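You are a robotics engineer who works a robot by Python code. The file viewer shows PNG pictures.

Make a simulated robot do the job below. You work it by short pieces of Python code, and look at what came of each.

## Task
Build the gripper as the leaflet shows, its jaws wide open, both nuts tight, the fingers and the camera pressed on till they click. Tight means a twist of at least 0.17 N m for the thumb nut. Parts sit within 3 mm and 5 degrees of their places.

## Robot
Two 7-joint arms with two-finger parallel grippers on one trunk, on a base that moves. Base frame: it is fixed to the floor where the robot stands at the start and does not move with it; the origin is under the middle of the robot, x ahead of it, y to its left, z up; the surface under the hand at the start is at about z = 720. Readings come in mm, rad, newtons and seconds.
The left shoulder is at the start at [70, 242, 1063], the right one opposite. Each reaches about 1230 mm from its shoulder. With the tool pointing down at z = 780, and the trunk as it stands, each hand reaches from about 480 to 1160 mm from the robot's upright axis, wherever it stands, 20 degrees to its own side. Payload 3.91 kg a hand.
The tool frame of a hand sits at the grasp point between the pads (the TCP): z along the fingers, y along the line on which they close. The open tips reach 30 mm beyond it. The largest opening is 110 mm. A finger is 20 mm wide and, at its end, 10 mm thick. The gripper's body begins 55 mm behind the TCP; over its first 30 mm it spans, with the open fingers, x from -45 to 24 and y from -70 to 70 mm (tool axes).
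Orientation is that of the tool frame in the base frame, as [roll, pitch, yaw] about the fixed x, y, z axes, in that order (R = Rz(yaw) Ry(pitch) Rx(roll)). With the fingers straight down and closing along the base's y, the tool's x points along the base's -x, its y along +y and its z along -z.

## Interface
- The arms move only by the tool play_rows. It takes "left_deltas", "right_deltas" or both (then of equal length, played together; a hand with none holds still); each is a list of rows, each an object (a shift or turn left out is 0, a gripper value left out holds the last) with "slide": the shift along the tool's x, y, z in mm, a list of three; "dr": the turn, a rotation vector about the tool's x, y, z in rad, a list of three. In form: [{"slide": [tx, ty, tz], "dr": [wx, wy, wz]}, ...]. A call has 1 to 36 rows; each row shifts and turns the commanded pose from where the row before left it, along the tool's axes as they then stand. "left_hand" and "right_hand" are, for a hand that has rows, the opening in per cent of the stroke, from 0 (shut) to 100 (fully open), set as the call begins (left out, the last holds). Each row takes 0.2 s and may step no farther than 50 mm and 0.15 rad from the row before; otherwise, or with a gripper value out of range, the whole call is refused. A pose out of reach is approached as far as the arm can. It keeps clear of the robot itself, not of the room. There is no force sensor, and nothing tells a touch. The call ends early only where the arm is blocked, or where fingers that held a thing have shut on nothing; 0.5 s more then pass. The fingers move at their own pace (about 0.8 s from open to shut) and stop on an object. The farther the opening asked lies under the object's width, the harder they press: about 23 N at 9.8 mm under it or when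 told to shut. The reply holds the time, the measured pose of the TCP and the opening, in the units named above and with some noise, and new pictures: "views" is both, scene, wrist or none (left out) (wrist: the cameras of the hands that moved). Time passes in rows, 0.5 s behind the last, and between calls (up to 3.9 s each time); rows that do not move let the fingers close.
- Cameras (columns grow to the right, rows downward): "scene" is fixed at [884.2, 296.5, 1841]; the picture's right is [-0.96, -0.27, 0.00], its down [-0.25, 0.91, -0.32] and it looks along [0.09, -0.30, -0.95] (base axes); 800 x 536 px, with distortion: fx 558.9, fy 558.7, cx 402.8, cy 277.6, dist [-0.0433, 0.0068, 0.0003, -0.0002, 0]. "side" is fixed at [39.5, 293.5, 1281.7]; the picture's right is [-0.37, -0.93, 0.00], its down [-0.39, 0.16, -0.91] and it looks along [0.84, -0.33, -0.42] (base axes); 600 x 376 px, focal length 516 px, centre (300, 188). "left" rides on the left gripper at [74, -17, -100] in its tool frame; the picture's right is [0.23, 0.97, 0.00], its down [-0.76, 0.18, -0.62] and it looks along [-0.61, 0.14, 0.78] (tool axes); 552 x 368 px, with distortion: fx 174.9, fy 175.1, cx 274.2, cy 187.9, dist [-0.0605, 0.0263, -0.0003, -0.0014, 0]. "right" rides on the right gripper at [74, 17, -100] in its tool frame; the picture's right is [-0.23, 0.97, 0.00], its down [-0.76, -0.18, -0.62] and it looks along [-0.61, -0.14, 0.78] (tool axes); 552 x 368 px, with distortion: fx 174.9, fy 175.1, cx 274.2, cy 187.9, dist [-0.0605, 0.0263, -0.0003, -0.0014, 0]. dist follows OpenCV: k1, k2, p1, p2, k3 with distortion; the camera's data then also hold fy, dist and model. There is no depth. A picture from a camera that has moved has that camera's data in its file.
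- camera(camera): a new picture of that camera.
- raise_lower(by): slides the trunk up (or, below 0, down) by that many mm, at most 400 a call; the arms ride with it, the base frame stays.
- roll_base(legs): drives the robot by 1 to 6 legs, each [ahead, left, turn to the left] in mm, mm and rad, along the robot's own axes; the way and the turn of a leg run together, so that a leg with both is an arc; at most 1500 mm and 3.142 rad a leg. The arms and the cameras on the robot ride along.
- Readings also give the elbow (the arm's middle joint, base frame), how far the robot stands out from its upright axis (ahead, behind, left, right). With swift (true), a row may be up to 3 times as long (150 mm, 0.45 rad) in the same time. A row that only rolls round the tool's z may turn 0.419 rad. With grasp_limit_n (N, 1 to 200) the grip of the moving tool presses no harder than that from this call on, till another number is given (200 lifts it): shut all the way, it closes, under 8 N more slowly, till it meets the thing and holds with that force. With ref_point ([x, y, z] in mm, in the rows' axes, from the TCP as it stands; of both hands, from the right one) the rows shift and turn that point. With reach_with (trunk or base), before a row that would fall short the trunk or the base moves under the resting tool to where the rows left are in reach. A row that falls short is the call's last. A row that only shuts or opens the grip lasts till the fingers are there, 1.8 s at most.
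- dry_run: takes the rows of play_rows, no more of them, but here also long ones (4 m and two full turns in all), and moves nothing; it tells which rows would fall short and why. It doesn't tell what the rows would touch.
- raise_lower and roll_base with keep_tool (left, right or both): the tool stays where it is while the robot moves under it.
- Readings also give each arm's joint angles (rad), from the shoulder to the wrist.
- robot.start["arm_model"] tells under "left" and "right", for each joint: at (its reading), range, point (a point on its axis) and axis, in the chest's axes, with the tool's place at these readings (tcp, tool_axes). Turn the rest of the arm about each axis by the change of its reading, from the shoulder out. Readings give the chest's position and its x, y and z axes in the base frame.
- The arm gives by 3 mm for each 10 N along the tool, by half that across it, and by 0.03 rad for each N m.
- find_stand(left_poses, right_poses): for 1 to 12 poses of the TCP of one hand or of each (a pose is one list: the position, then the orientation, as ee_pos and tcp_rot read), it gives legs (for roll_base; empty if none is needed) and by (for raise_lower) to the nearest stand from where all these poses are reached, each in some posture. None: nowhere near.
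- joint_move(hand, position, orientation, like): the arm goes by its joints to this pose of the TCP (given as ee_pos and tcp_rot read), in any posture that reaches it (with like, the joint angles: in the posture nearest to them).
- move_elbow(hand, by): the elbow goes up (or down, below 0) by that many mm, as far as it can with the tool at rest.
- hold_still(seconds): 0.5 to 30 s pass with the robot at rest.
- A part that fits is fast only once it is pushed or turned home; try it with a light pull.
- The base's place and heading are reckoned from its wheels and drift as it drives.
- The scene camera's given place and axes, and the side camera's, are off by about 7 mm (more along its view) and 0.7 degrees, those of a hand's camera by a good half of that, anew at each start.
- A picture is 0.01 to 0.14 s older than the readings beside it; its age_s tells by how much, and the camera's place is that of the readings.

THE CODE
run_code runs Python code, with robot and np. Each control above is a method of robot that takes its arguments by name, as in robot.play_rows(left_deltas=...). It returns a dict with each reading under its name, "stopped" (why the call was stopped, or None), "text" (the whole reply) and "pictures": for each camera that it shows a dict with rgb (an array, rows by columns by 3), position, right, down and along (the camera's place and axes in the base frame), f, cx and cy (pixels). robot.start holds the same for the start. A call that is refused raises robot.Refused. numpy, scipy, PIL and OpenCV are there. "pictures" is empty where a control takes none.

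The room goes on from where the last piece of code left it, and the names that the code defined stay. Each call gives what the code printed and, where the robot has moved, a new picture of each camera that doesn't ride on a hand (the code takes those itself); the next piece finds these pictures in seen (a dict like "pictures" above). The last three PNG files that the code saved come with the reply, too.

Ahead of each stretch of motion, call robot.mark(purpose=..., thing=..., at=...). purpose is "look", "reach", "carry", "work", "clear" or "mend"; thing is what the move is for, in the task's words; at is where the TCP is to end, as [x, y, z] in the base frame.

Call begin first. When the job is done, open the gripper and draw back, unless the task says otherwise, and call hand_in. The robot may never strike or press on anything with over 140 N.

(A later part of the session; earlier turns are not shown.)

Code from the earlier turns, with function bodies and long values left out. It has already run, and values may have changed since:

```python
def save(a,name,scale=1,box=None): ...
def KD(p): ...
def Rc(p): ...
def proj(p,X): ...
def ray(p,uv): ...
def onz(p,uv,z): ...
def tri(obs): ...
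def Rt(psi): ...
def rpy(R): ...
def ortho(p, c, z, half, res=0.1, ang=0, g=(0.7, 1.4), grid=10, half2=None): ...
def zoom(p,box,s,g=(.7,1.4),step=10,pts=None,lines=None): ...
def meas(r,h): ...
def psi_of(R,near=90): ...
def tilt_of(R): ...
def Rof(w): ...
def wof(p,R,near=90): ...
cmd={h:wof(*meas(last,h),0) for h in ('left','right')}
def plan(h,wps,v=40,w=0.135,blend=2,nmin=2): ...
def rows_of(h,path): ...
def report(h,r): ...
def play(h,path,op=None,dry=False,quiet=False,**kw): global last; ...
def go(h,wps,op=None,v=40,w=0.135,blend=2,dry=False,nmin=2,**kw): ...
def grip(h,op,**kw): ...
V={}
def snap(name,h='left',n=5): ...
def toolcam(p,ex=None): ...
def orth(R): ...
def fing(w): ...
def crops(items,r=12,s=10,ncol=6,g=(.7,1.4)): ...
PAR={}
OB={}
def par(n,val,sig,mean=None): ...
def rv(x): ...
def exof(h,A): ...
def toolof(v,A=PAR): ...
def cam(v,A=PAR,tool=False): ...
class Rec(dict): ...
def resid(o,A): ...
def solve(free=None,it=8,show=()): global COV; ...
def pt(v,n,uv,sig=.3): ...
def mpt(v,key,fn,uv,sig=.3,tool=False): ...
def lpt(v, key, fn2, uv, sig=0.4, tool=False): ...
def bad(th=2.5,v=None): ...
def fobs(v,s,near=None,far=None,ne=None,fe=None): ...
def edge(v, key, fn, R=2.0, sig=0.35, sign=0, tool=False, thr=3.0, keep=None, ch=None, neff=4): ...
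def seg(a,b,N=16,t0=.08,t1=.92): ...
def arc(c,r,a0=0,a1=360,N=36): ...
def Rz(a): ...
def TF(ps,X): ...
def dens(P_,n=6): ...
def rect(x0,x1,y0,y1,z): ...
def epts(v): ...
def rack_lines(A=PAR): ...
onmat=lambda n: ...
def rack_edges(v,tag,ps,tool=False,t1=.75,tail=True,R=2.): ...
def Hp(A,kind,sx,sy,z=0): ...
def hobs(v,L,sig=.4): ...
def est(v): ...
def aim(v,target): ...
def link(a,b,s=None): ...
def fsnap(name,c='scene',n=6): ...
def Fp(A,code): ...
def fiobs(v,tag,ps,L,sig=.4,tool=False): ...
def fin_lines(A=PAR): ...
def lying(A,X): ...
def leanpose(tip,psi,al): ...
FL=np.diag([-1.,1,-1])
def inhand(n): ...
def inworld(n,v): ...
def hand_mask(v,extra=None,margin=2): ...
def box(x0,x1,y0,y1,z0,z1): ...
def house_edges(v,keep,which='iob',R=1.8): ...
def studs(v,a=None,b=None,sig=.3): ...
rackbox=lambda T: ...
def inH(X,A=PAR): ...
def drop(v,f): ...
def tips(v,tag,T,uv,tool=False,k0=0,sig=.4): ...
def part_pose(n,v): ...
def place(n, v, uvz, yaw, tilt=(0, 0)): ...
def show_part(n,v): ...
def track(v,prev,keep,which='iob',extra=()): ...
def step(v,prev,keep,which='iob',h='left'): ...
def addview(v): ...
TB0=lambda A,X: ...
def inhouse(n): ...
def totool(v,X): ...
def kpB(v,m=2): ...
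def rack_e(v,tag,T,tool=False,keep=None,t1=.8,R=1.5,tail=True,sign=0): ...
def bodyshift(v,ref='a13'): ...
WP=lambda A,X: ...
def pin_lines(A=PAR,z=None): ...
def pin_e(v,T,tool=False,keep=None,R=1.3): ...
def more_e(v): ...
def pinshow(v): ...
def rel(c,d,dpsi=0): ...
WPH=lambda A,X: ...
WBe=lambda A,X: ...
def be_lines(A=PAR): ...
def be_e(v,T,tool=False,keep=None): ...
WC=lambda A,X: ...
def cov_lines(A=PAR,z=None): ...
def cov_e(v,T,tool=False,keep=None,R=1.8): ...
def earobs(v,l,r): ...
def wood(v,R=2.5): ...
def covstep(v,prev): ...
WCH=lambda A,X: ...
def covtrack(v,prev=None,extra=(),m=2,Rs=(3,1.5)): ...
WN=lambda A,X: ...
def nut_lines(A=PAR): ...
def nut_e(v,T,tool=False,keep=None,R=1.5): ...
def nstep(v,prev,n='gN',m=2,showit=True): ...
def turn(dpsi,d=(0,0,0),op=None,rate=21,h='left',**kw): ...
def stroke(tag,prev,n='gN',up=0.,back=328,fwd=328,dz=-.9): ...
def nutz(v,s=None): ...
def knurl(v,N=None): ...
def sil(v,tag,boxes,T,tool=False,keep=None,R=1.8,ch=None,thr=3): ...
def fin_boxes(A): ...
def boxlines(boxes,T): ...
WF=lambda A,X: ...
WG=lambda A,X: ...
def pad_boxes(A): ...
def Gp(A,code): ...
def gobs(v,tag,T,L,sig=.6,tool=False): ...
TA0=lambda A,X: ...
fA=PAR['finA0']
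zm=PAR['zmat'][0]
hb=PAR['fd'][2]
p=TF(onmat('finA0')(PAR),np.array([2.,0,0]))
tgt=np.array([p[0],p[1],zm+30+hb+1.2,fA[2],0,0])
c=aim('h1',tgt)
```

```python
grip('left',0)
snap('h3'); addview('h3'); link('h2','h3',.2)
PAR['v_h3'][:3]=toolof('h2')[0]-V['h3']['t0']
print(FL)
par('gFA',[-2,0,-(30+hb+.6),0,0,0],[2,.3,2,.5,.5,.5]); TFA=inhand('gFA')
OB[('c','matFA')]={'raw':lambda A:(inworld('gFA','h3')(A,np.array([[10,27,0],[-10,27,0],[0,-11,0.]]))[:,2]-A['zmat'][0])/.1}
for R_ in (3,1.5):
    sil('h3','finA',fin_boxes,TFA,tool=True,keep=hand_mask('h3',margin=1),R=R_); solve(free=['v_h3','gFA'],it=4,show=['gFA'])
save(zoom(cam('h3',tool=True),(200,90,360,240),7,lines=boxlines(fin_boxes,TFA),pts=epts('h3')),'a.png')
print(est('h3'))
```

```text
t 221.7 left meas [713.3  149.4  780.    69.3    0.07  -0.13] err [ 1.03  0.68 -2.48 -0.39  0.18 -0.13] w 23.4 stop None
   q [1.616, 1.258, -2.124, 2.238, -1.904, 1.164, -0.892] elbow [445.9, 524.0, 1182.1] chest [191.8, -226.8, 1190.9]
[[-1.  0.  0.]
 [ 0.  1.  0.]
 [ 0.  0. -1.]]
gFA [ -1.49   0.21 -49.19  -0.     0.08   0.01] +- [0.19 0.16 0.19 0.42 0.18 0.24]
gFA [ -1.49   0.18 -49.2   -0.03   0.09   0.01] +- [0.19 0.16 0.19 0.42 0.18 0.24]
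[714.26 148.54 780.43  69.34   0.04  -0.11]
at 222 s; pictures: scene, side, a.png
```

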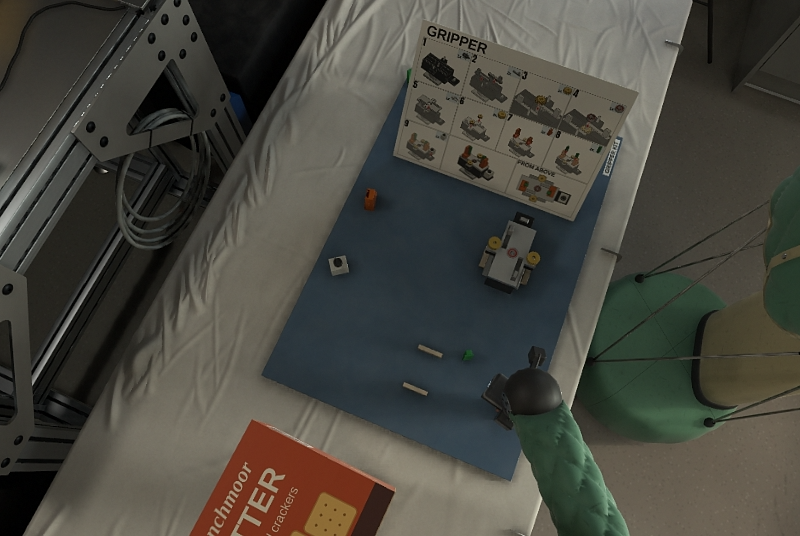

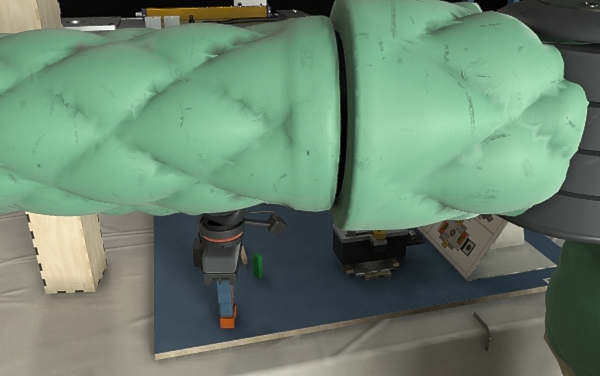

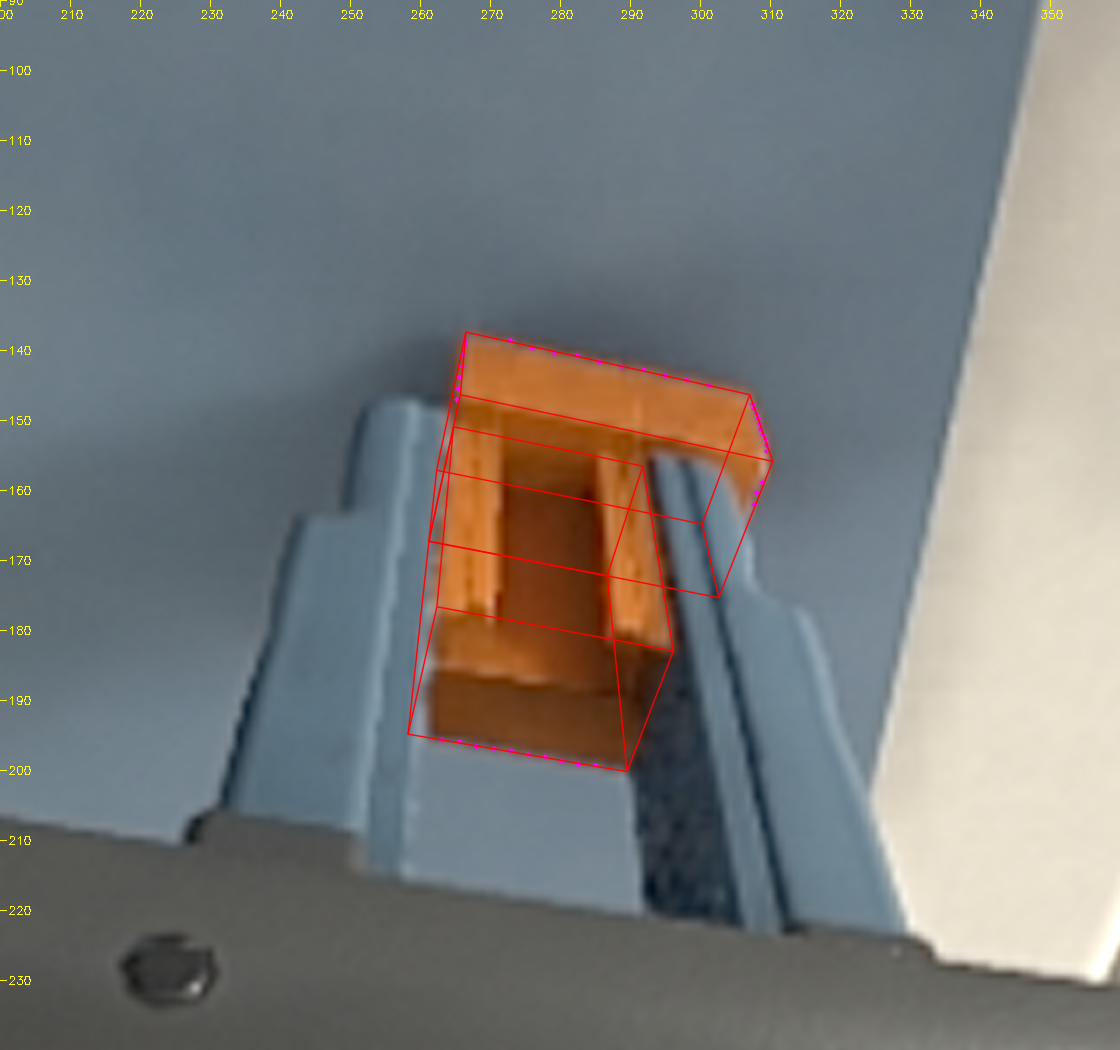

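```python
c=place('gFA','h3',[-44,.2,28],180); print(c)
robot.mark(purpose='carry',thing='first finger',at=[float(c[0]),float(c[1]),float(c[2]-19.5)])
c0=cmd['left'].copy(); w1=c0.copy(); w1[2]+=35; w2=(c0*.6+c*.4); w2[2]=c[2]+14; w3=c.copy(); w3[2]+=14
go('left',[w1,w2,w3,c],v=[22,36,36,12])
snap('h4'); addview('h4'); NUTS=[-1,1]
fb=lambda T:[T(PAR,b) for b in fin_boxes(PAR)]
covtrack('h4',None,fb(TFA),Rs=(4,2,1.5)); print(est('h4'),COV); show_part('gFA','h4')
save(zoom(cam('h4'),(160,20,400,240),5,lines=boxlines(fin_boxes,inworld('gFA','h4')),pts=epts('h4')),'a.png')
```

```text
[775.65 -96.78 882.    83.48  -0.14   0.02]
t 225.4 left meas [777.5  -96.1  879.9   83.17  -0.03   0.21] err [ 1.85  0.68 -2.1  -0.31  0.11  0.2 ] w 23.4 stop None
   q [1.689, 0.771, -1.958, 2.194, -1.688, 1.272, -0.271] elbow [656.0, 370.6, 1224.4] chest [192.2, -227.8, 1189.9]
[776.32 -96.76 880.79  83.29   0.     0.22] {'v_h4': array([0.13, 0.13, 0.29, 0.08, 0.08, 0.06])}
gFA h4 uvz [-44.    -1.39  28.83] yaw -179.83 z axis (deg) [-0.04  0.31]
at 225 s; pictures: scene, side, a.png
```

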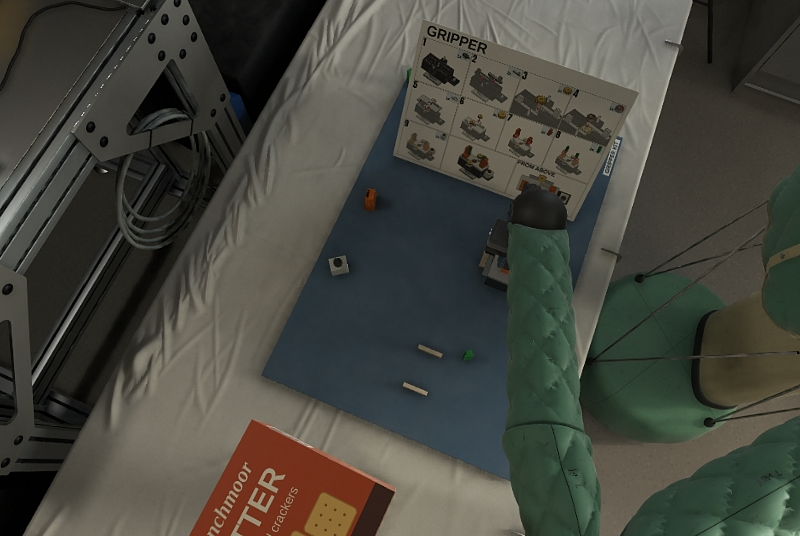

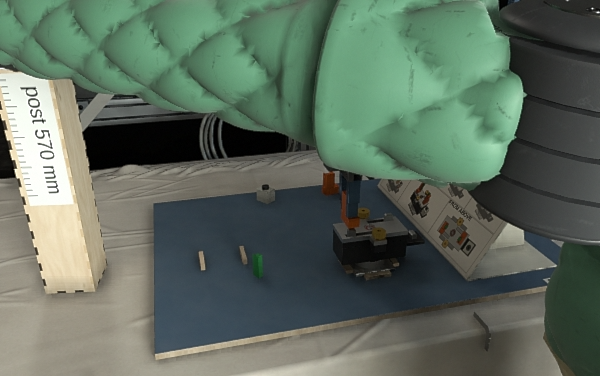

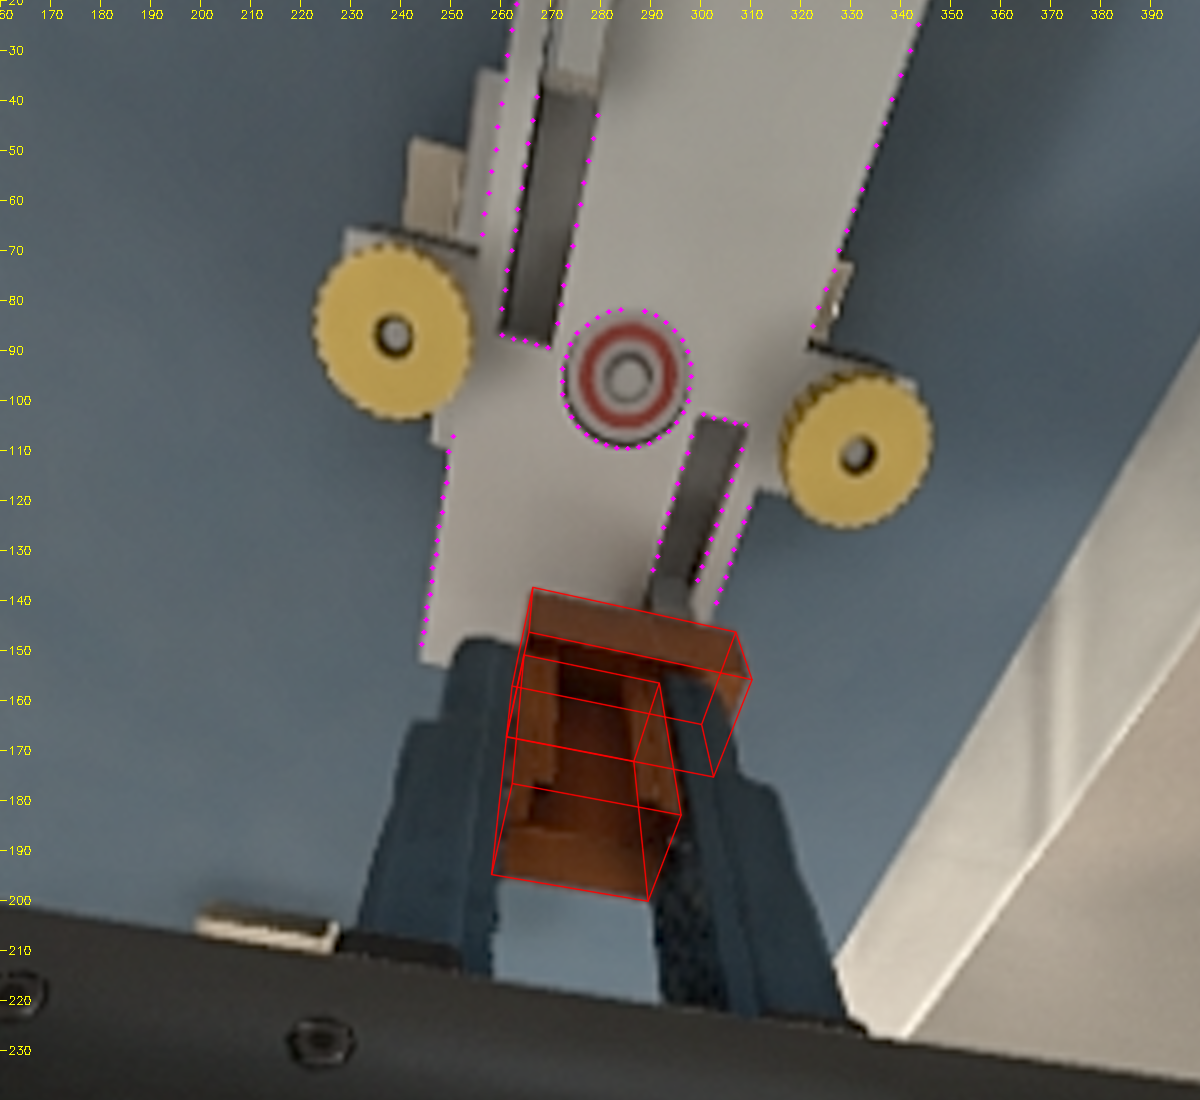

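```python
HH=lambda A,X:TF(A['H'],X)
pb=lambda A:[box(-51.2,-36.8,-23.2,-15.2,8.5,21.3),box(36.7,51.1,15,23,8.5,21.3)]
a=zoom(cam('h4'),(270,115,320,165),14,g=(.6,1.8)); b=zoom(cam('h4'),(270,115,320,165),14,g=(.6,1.8),lines=boxlines(pb,HH)+[WCH(PAR,l) for l in cov_lines()])
save(np.hstack([a,b]),'a.png')
fsnap('D4','side'); a=zoom(cam('D4'),(330,205,380,255),14,g=(.6,2.2)); b=zoom(cam('D4'),(330,205,380,255),14,g=(.6,2.2),lines=boxlines(pb,HH)+boxlines(fin_boxes,inworld('gFA','h4')))
save(np.hstack([a,b]),'b.png')
print(PAR['cs'],PAR['cd'],PAR['covH'])
a=zoom(cam('h4'),(250,0,300,50),14,g=(.8,1.4)); b=zoom(cam('h4'),(250,0,300,50),14,g=(.8,1.4),lines=boxlines(pb,HH)+[WCH(PAR,l) for l in cov_lines()])
save(np.hstack([a,b]),'c.png')
```

```text
[ 2.11 54.29 14.24 23.97] [63.5  29.06 12.09 51.08 39.91  3.31 11.36  8.6 ] [-0.3  0.5  0.   0. ]
at 225 s; pictures: a.png, b.png, c.png
```

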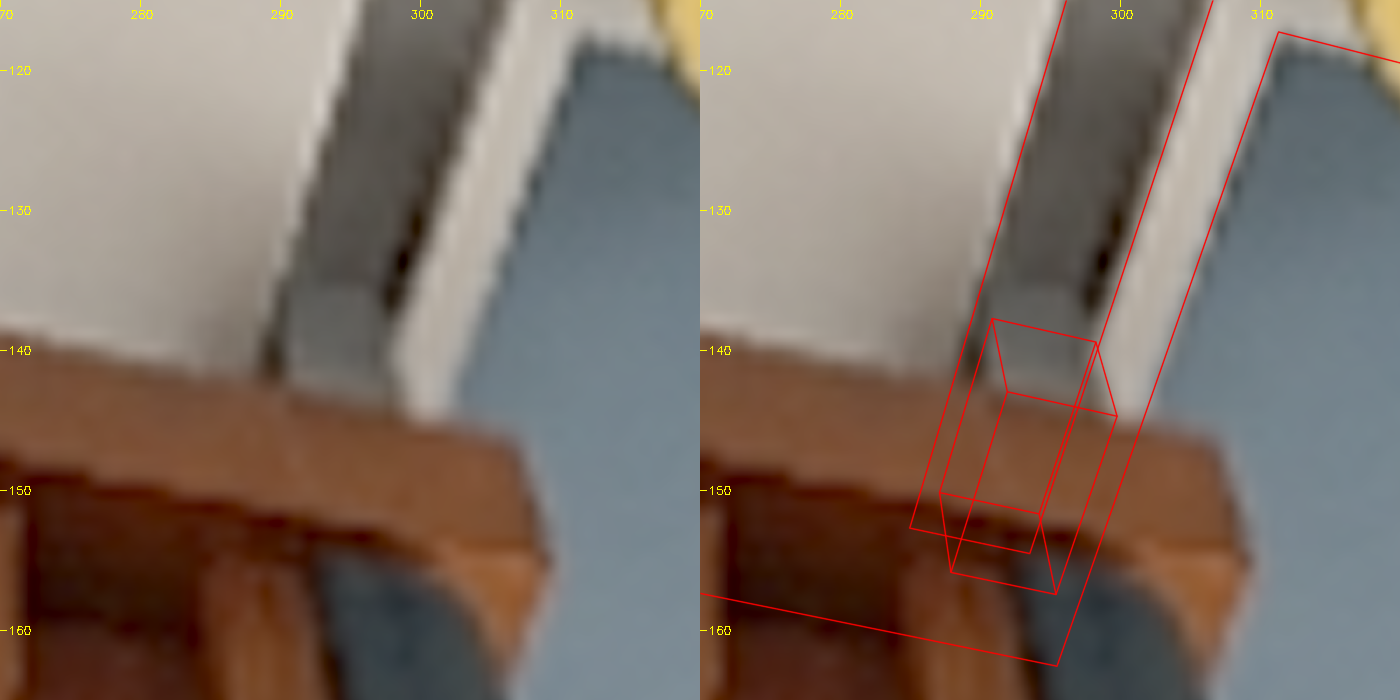

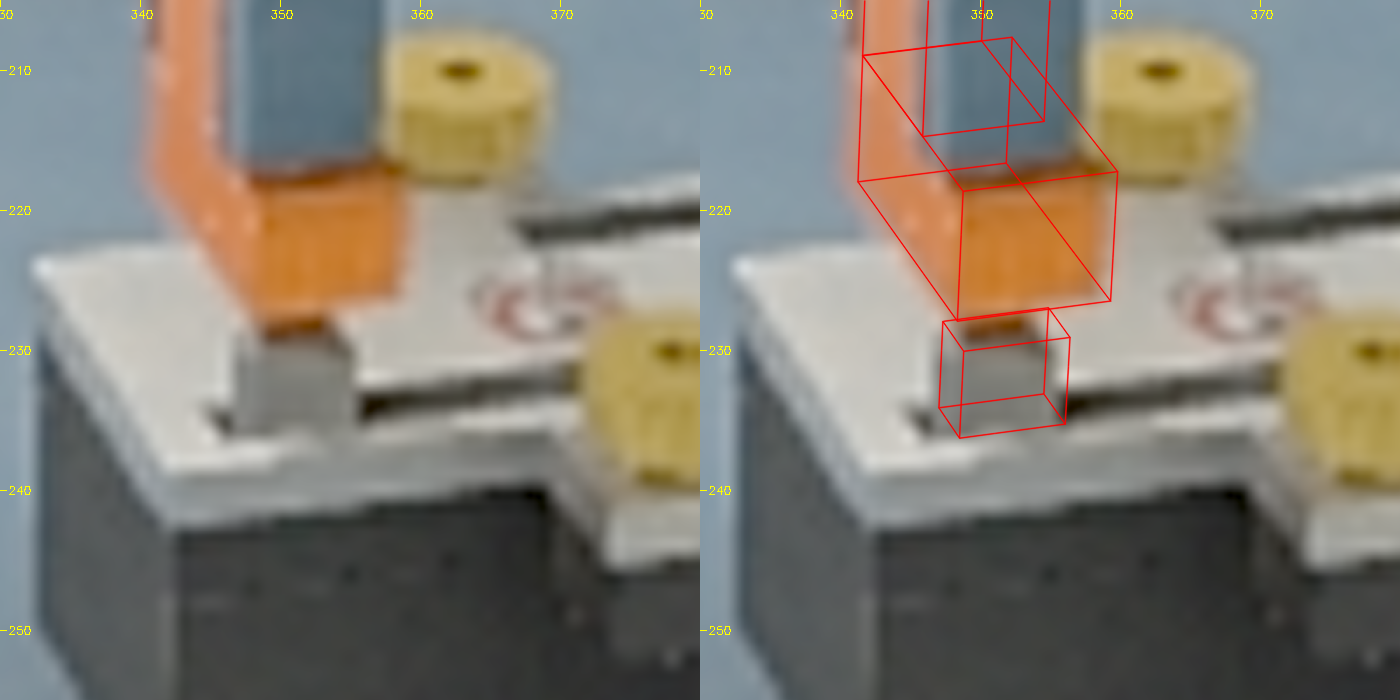

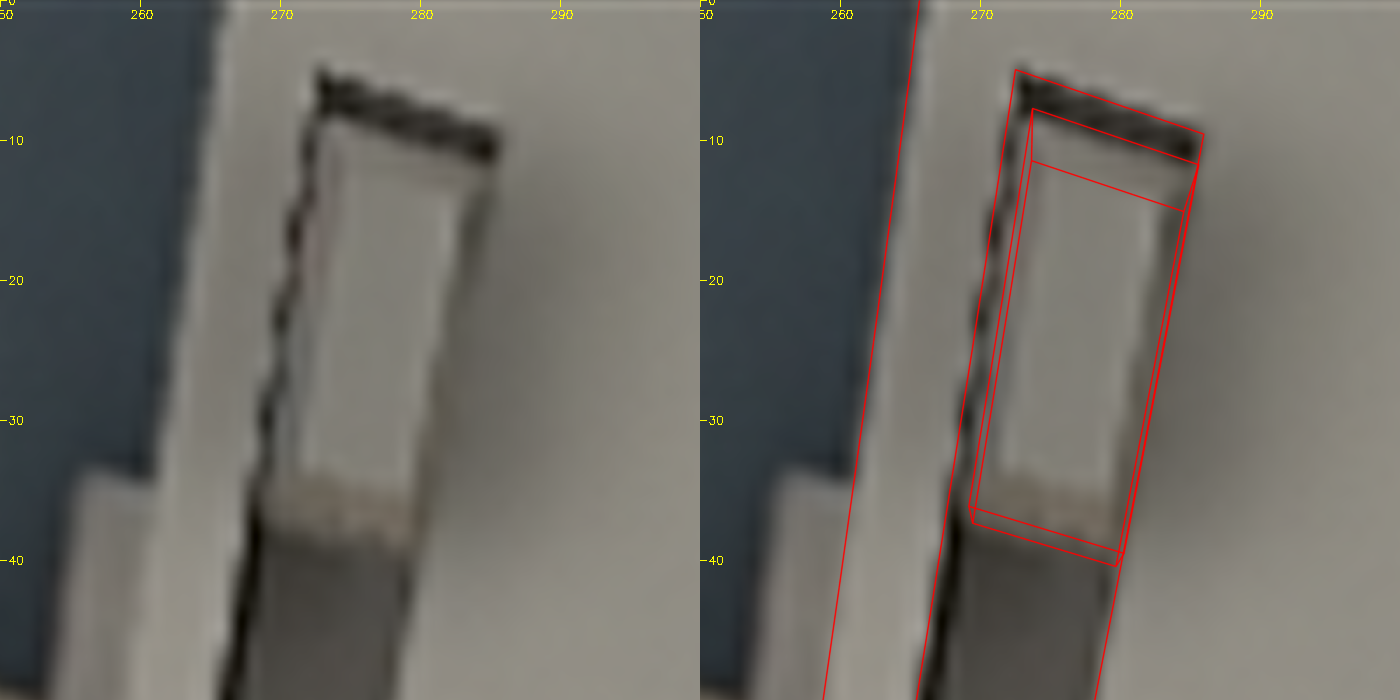

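```python
def ftrack(v,prev,n,T,extra=()):
    snap(v); addview(v); covtrack(v,prev,fb(T)+list(extra(v) if callable(extra) else extra),Rs=(3,1.5))
    g=n+v; par(g,PAR[n],[.7,.2,1.5,.3,.3,1.5]); Tg=inhand(g)
    for R_ in (2.5,1.5):
        sil(v,'fin',fin_boxes,Tg,tool=True,keep=hand_mask(v,margin=1),R=R_); solve(free=[g],it=4)
    print(v,'est',est(v),'est-cmd',est(v)-V[v]['cmd'],'w',V[v]['w']); print('  in hand',PAR[g]); show_part(n,v); show_part(g,v)
c1=place('gFA','h4',[-44,.25,24],180); c2=place('gFA','h4',[-44,.25,16.5],180); print(c1,c2)
print('h4',est('h4')-V['h4']['cmd'])
go('left',[c1,c2],v=[3.5,3])
ftrack('h5','h4','gFA',TFA)
save(zoom(cam('h5'),(220,90,350,220),8,lines=boxlines(fin_boxes,inworld('gFA','h5')),pts=epts('h5')),'a.png')
fsnap('D5','side'); a=zoom(cam('D5'),(330,205,380,255),14,g=(.6,2.2)); b=zoom(cam('D5'),(330,205,380,255),14,g=(.6,2.2),lines=boxlines(pb,HH)+boxlines(fin_boxes,inworld('gFA','h5')))
save(np.hstack([a,b]),'b.png')
```

```text
[777.02 -96.98 877.17  83.31  -0.14  -0.3 ] [777.02 -96.98 869.67  83.31  -0.14  -0.3 ]
h4 [ 0.66  0.01 -1.21 -0.19  0.14  0.2 ]
t 226.8 left meas [776.1  -95.8  867.7   83.23   0.2   -0.23] err [-0.92  1.18 -1.97 -0.08  0.34  0.06] w 23.4 stop None
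   q [1.672, 0.764, -1.965, 2.189, -1.717, 1.264, -0.26] elbow [663.1, 364.8, 1216.6] chest [192.2, -227.8, 1189.9]
h5 est [776.66 -97.59 868.44  83.33   0.16  -0.23] est-cmd [-0.36 -0.62 -1.23  0.03  0.3   0.06] w 23.4
  in hand [ -1.22   0.05 -49.93   0.04   0.13   0.41]
gFA h5 uvz [-43.4   -0.59  16.48] yaw -179.79 z axis (deg) [ 0.17 -0.12]
gFAh5 h5 uvz [-43.67  -0.46  15.75] yaw -179.71 z axis (deg) [-0.22 -0.08]
at 227 s; pictures: scene, side, a.png, b.png
```

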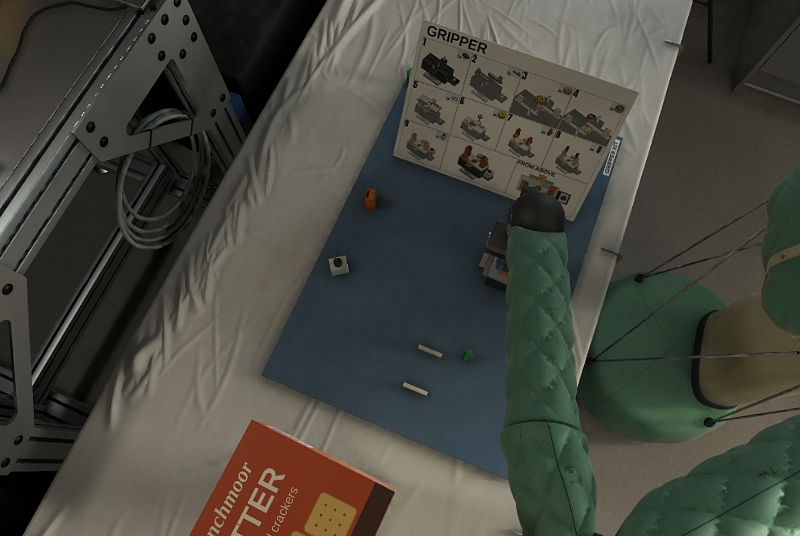

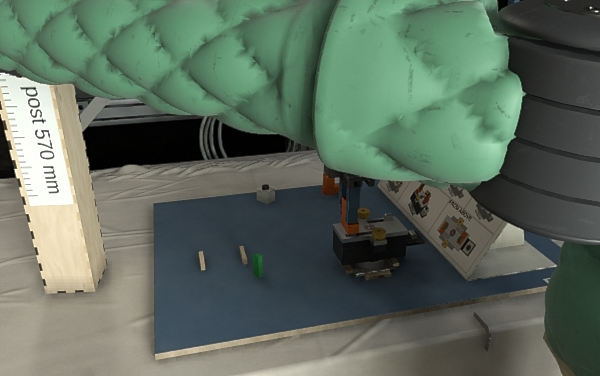

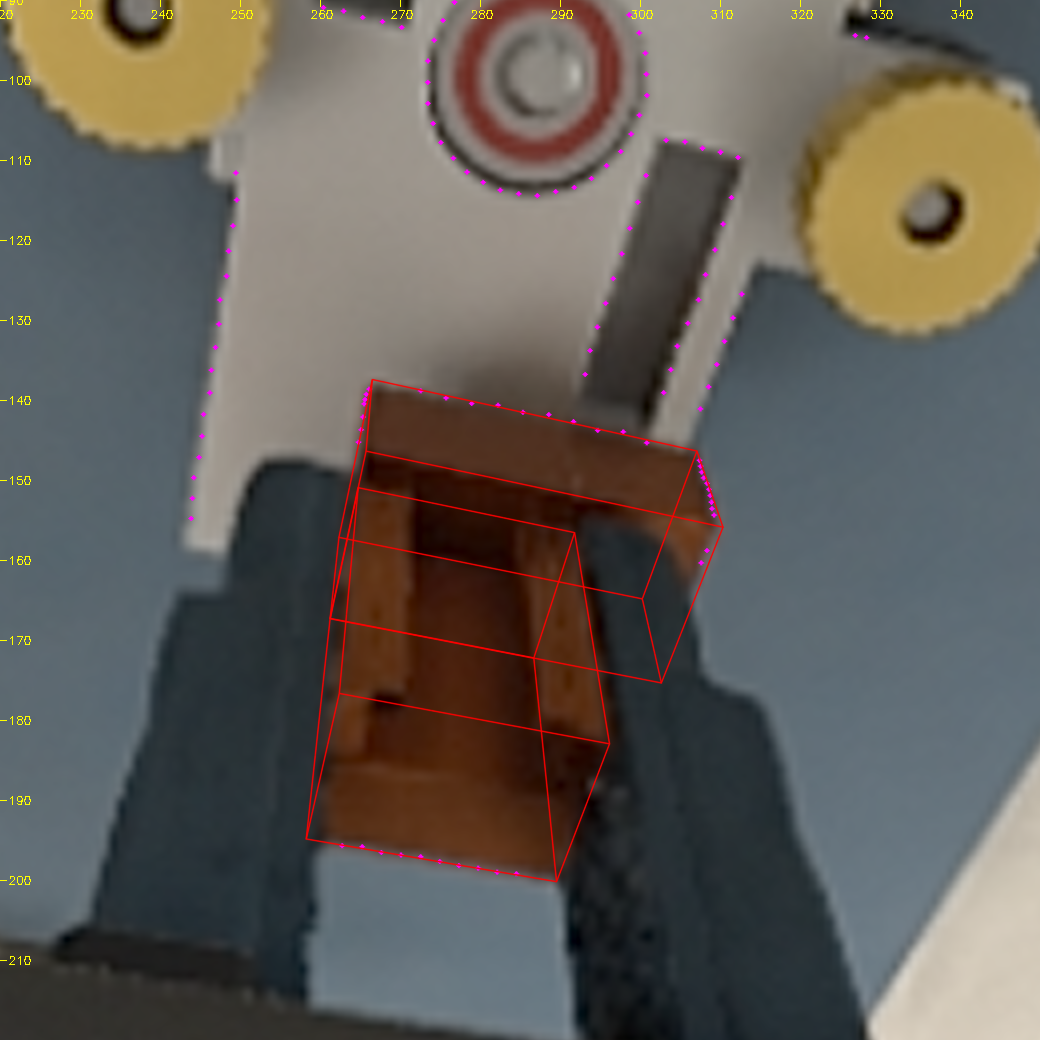

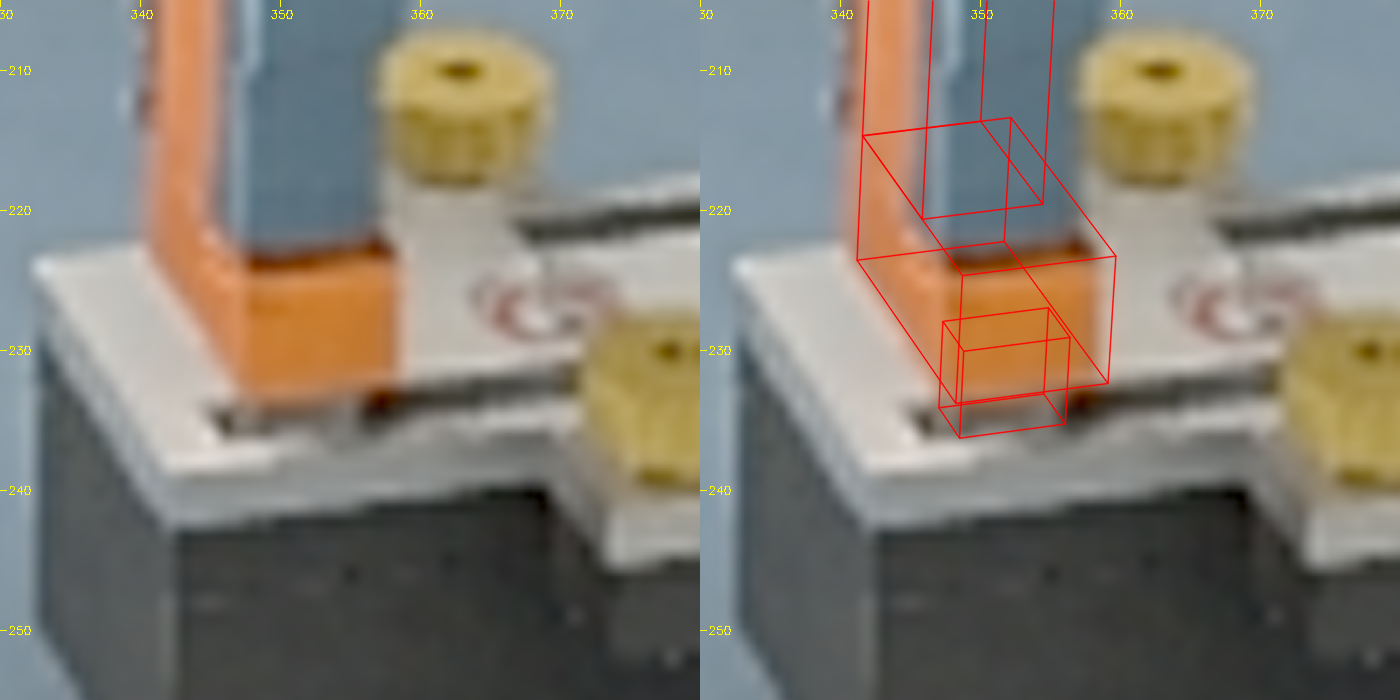

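```python
c=rel(cmd['left'],[0,-.3,-12.5]); robot.mark(purpose='work',thing='first finger',at=[float(c[0]),float(c[1]),float(c[2]+4)])
go('left',[c],v=3)
ftrack('h6','h5','gFA',TFA)
save(zoom(cam('h6'),(220,90,350,220),8,lines=boxlines(fin_boxes,inworld('gFA','h6')),pts=epts('h6')),'a.png')
fsnap('D6','side'); a=zoom(cam('D6'),(330,205,380,255),14,g=(.6,2.2)); b=zoom(cam('D6'),(330,205,380,255),14,g=(.6,2.2),lines=boxlines(fin_boxes,inworld('gFA','h6')))
save(np.hstack([a,b]),'b.png')
```

```text
t 228.3 left meas [777.5  -97.1  859.8   83.23   0.1   -0.1 ] err [ 0.78 -0.16  2.63 -0.08  0.24  0.19] w 23.4 stop None
   q [1.66, 0.763, -1.969, 2.182, -1.726, 1.258, -0.264] elbow [663.4, 363.6, 1214.3] chest [192.4, -228.5, 1189.7]
h6 est [777.09 -97.38 861.03  83.35   0.11  -0.09] est-cmd [ 0.37 -0.44  3.86  0.04  0.25  0.21] w 23.4
  in hand [ -1.24   0.04 -50.19   0.12   0.1    0.73]
gFA h6 uvz [-43.6   -0.3    9.07] yaw -179.77 z axis (deg) [0.1  0.02]
gFAh6 h6 uvz [-43.85  -0.16   8.09] yaw -179.61 z axis (deg) [-0.62  0.02]
at 228 s; pictures: scene, side, a.png, b.png
```

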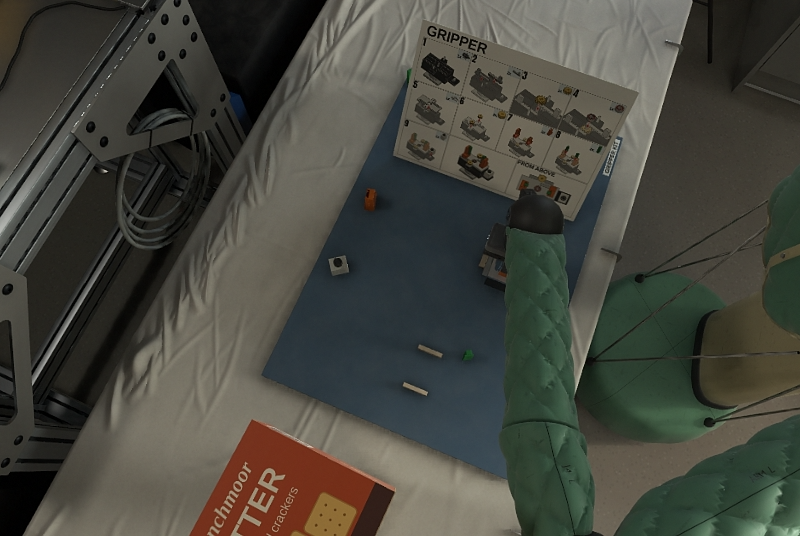

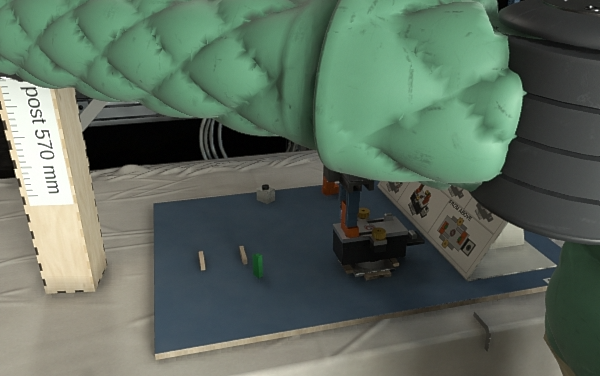

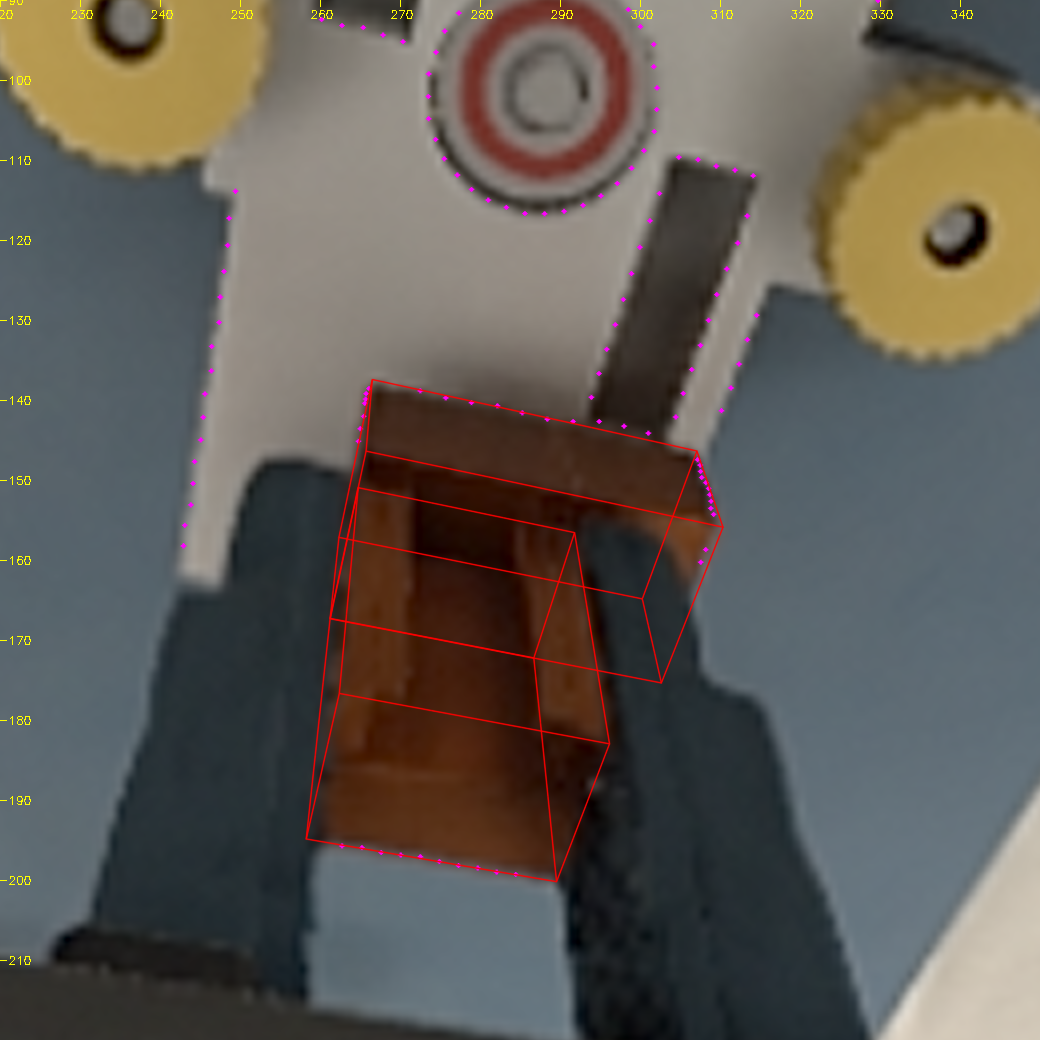

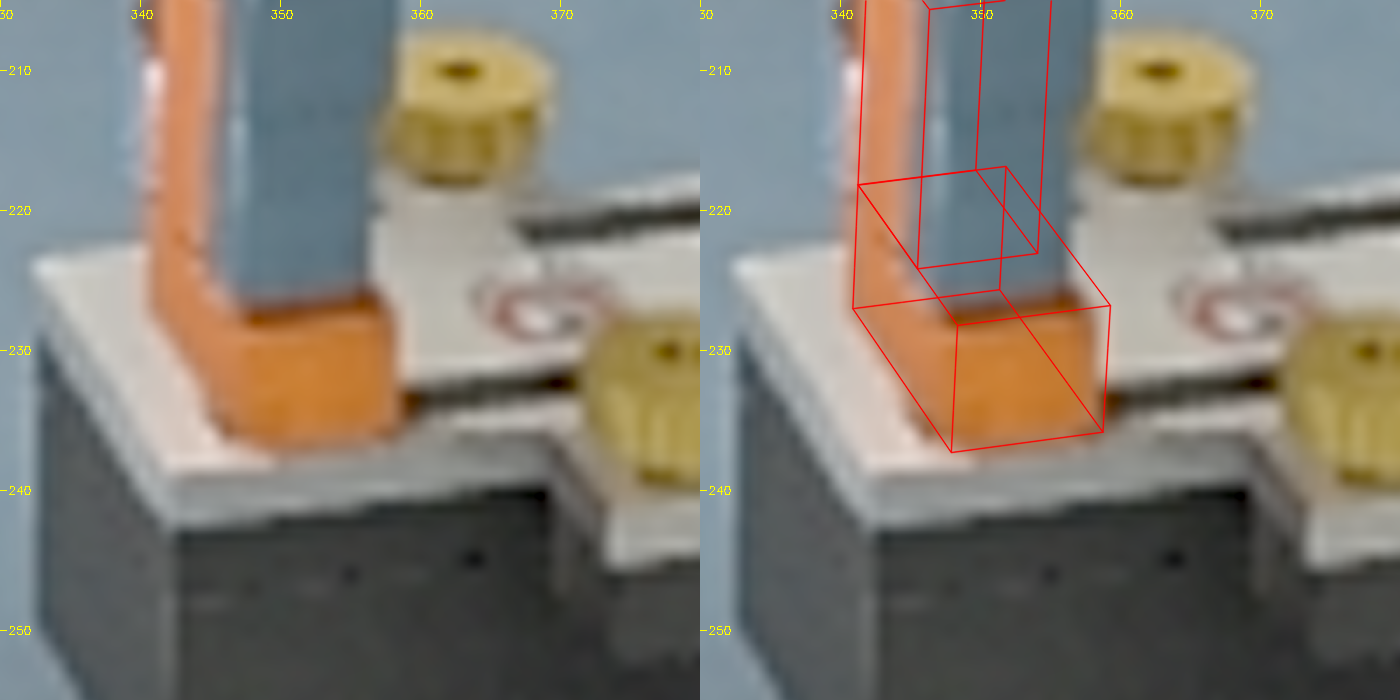

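```python
go('left',[rel(cmd['left'],[0,0,-4])],v=3)
ftrack('h7','h6','gFA',TFA)
c=cmd['left'].copy(); c[2]=est('h7')[2]+1.22+2.6
go('left',[c],v=4)
snap('h8'); addview('h8'); PAR['v_h8'][:3]=toolof('h7')[0]+[0,0,1]-V['h8']['t0']; covtrack('h8',None,fb(TFA)); print(est('h8'),est('h8')-cmd['left']); show_part('gFA','h8')
fsnap('D8','side'); a=zoom(cam('D6'),(330,205,380,255),14,g=(.6,2.2)); b=zoom(cam('D8'),(330,205,380,255),14,g=(.6,2.2))
save(np.hstack([a,b]),'b.png')
save(np.hstack([zoom(cam(v),(240,110,330,210),8,lines=boxlines(fin_boxes,inworld('gFA',v)),pts=epts(v)) for v in ('h7','h8')]),'a.png')
```

```text
t 229.2 left meas [777.9  -97.1  859.7   83.23   0.18   0.07] err [ 1.18 -0.16  6.53 -0.08  0.32  0.37] w 23.4 stop None
   q [1.658, 0.763, -1.967, 2.176, -1.721, 1.26, -0.267] elbow [659.7, 366.2, 1214.3] chest [189.6, -228.0, 1190.4]
h7 est [777.51 -97.39 860.87  83.31   0.14   0.05] est-cmd [ 0.78 -0.45  7.7   0.    0.28  0.35] w 23.4
  in hand [ -1.24   0.09 -50.14   0.11   0.1    0.75]
gFA h7 uvz [-43.65  -0.01   8.9 ] yaw -179.81 z axis (deg) [0.12 0.16]
gFAh7 h7 uvz [-43.9    0.07   7.97] yaw -179.67 z axis (deg) [-0.62  0.16]
t 230.7 left meas [778.4  -96.4  862.1   83.23   0.03  -0.21] err [ 1.68  0.54 -2.59 -0.08  0.17  0.08] w 23.4 stop None
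   q [1.66, 0.763, -1.972, 2.185, -1.733, 1.255, -0.258] elbow [660.5, 369.2, 1218.4] chest [191.3, -228.0, 1194.2]
[776.53 -97.2  863.36  83.31   0.05  -0.25] [-0.2  -0.26 -1.33  0.    0.18  0.04]
gFA h8 uvz [-43.68  -0.74  11.4 ] yaw -179.81 z axis (deg) [ 0.06 -0.15]
at 231 s; pictures: scene, side, b.png, a.png
```

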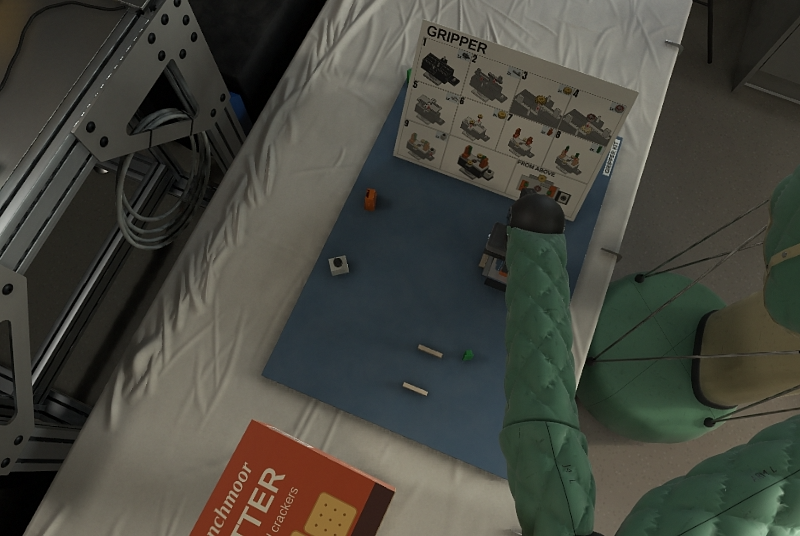

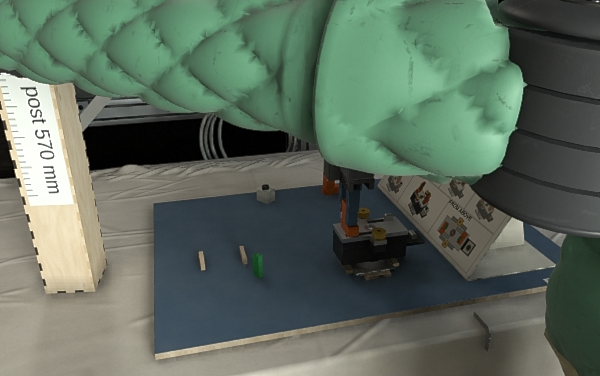

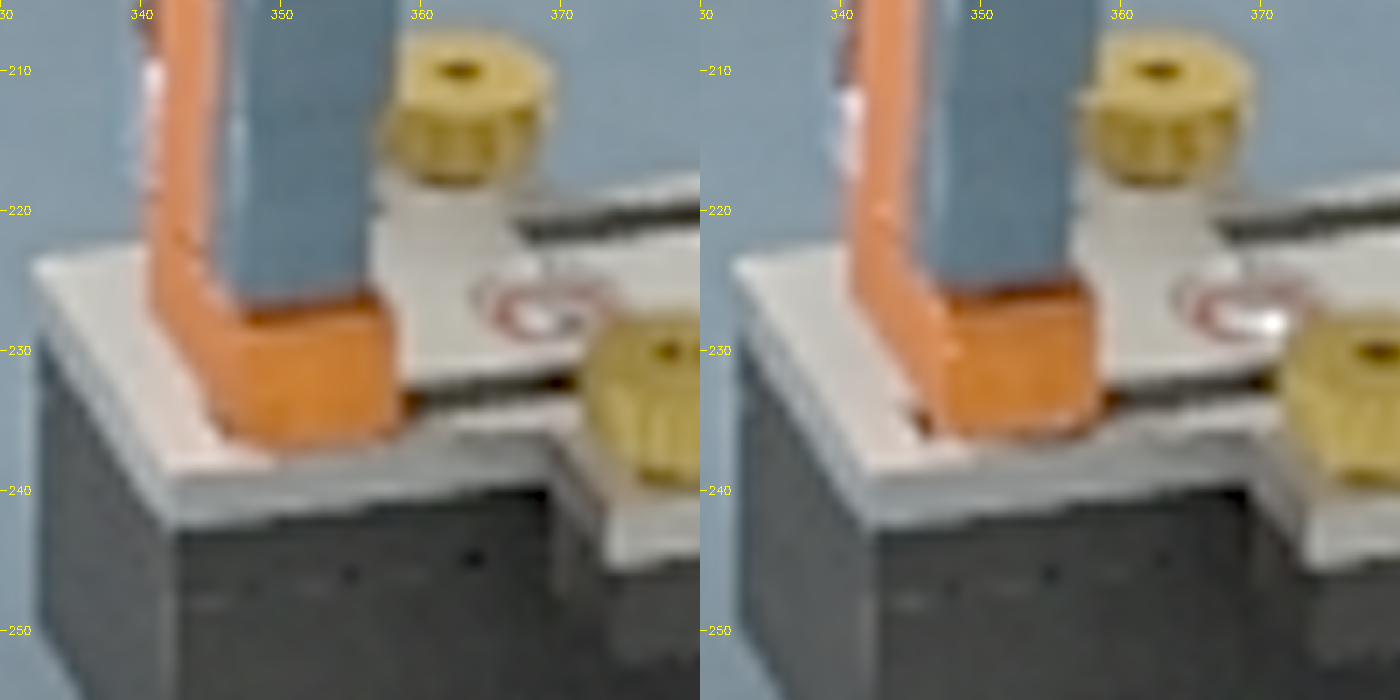

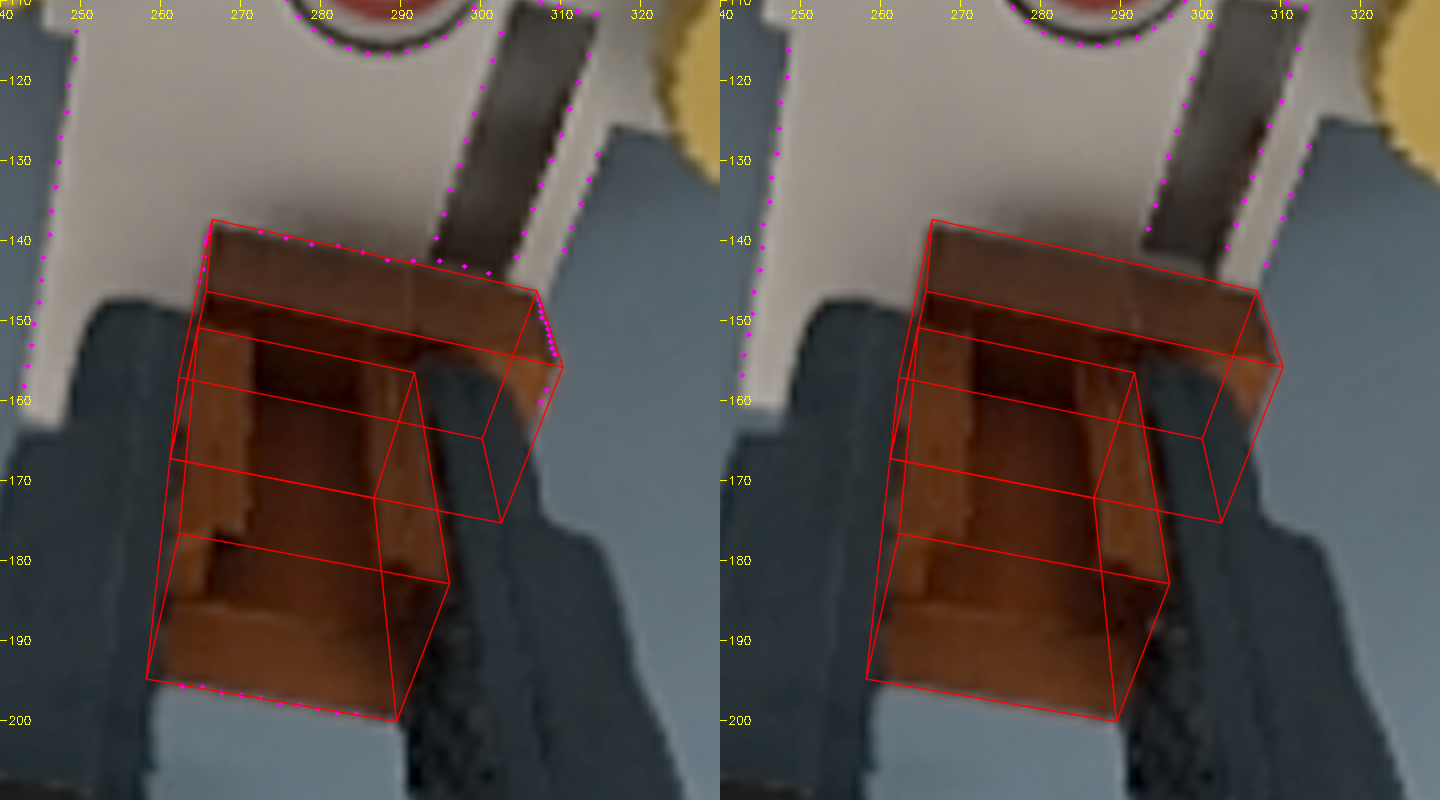

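```python
save(zoom(cam('D8'),(325,215,435,290),12,g=(.6,2.2)),'a.png')
# which views see the housing's base best?
Hc=TF(PAR['H'],np.array([[0,0,-65.]]))
for v in V:
    try: c=cam(v)
    except Exception as e: continue
    d=Hc[0]-c['position']; 
    if d@c['along']>0.3*np.linalg.norm(d):
        q=proj(c,Hc)[0]; el=np.degrees(np.arcsin(-d[2]/np.linalg.norm(d)))
        if el<55 and 0<q[0]<552 and 0<q[1]<260: print(v,q,np.linalg.norm(d).round(),el.round(),inH(c['position']).round())
```

```text
left0 [100.65 108.51] 599.0 46.0 [-347. -235.  364.]
a10 [145.43 207.58] 293.0 34.0 [-189. -151.  101.]
a11 [134.48 223.27] 278.0 30.0 [-188. -150.   75.]
a12 [139.33 217.06] 283.0 32.0 [-188. -150.   85.]
d1 [223.09 222.68] 233.0 38.0 [-173.   59.   79.]
d2 [221.88 233.95] 222.0 35.0 [-173.   58.   62.]
e1 [115.58 238.17] 336.0 25.0 [-236.  192.   78.]
e2 [103.78 246.34] 330.0 23.0 [-235.  193.   62.]
e3 [103.8  246.59] 330.0 23.0 [-235.  193.   62.]
at 231 s; pictures: a.png
```

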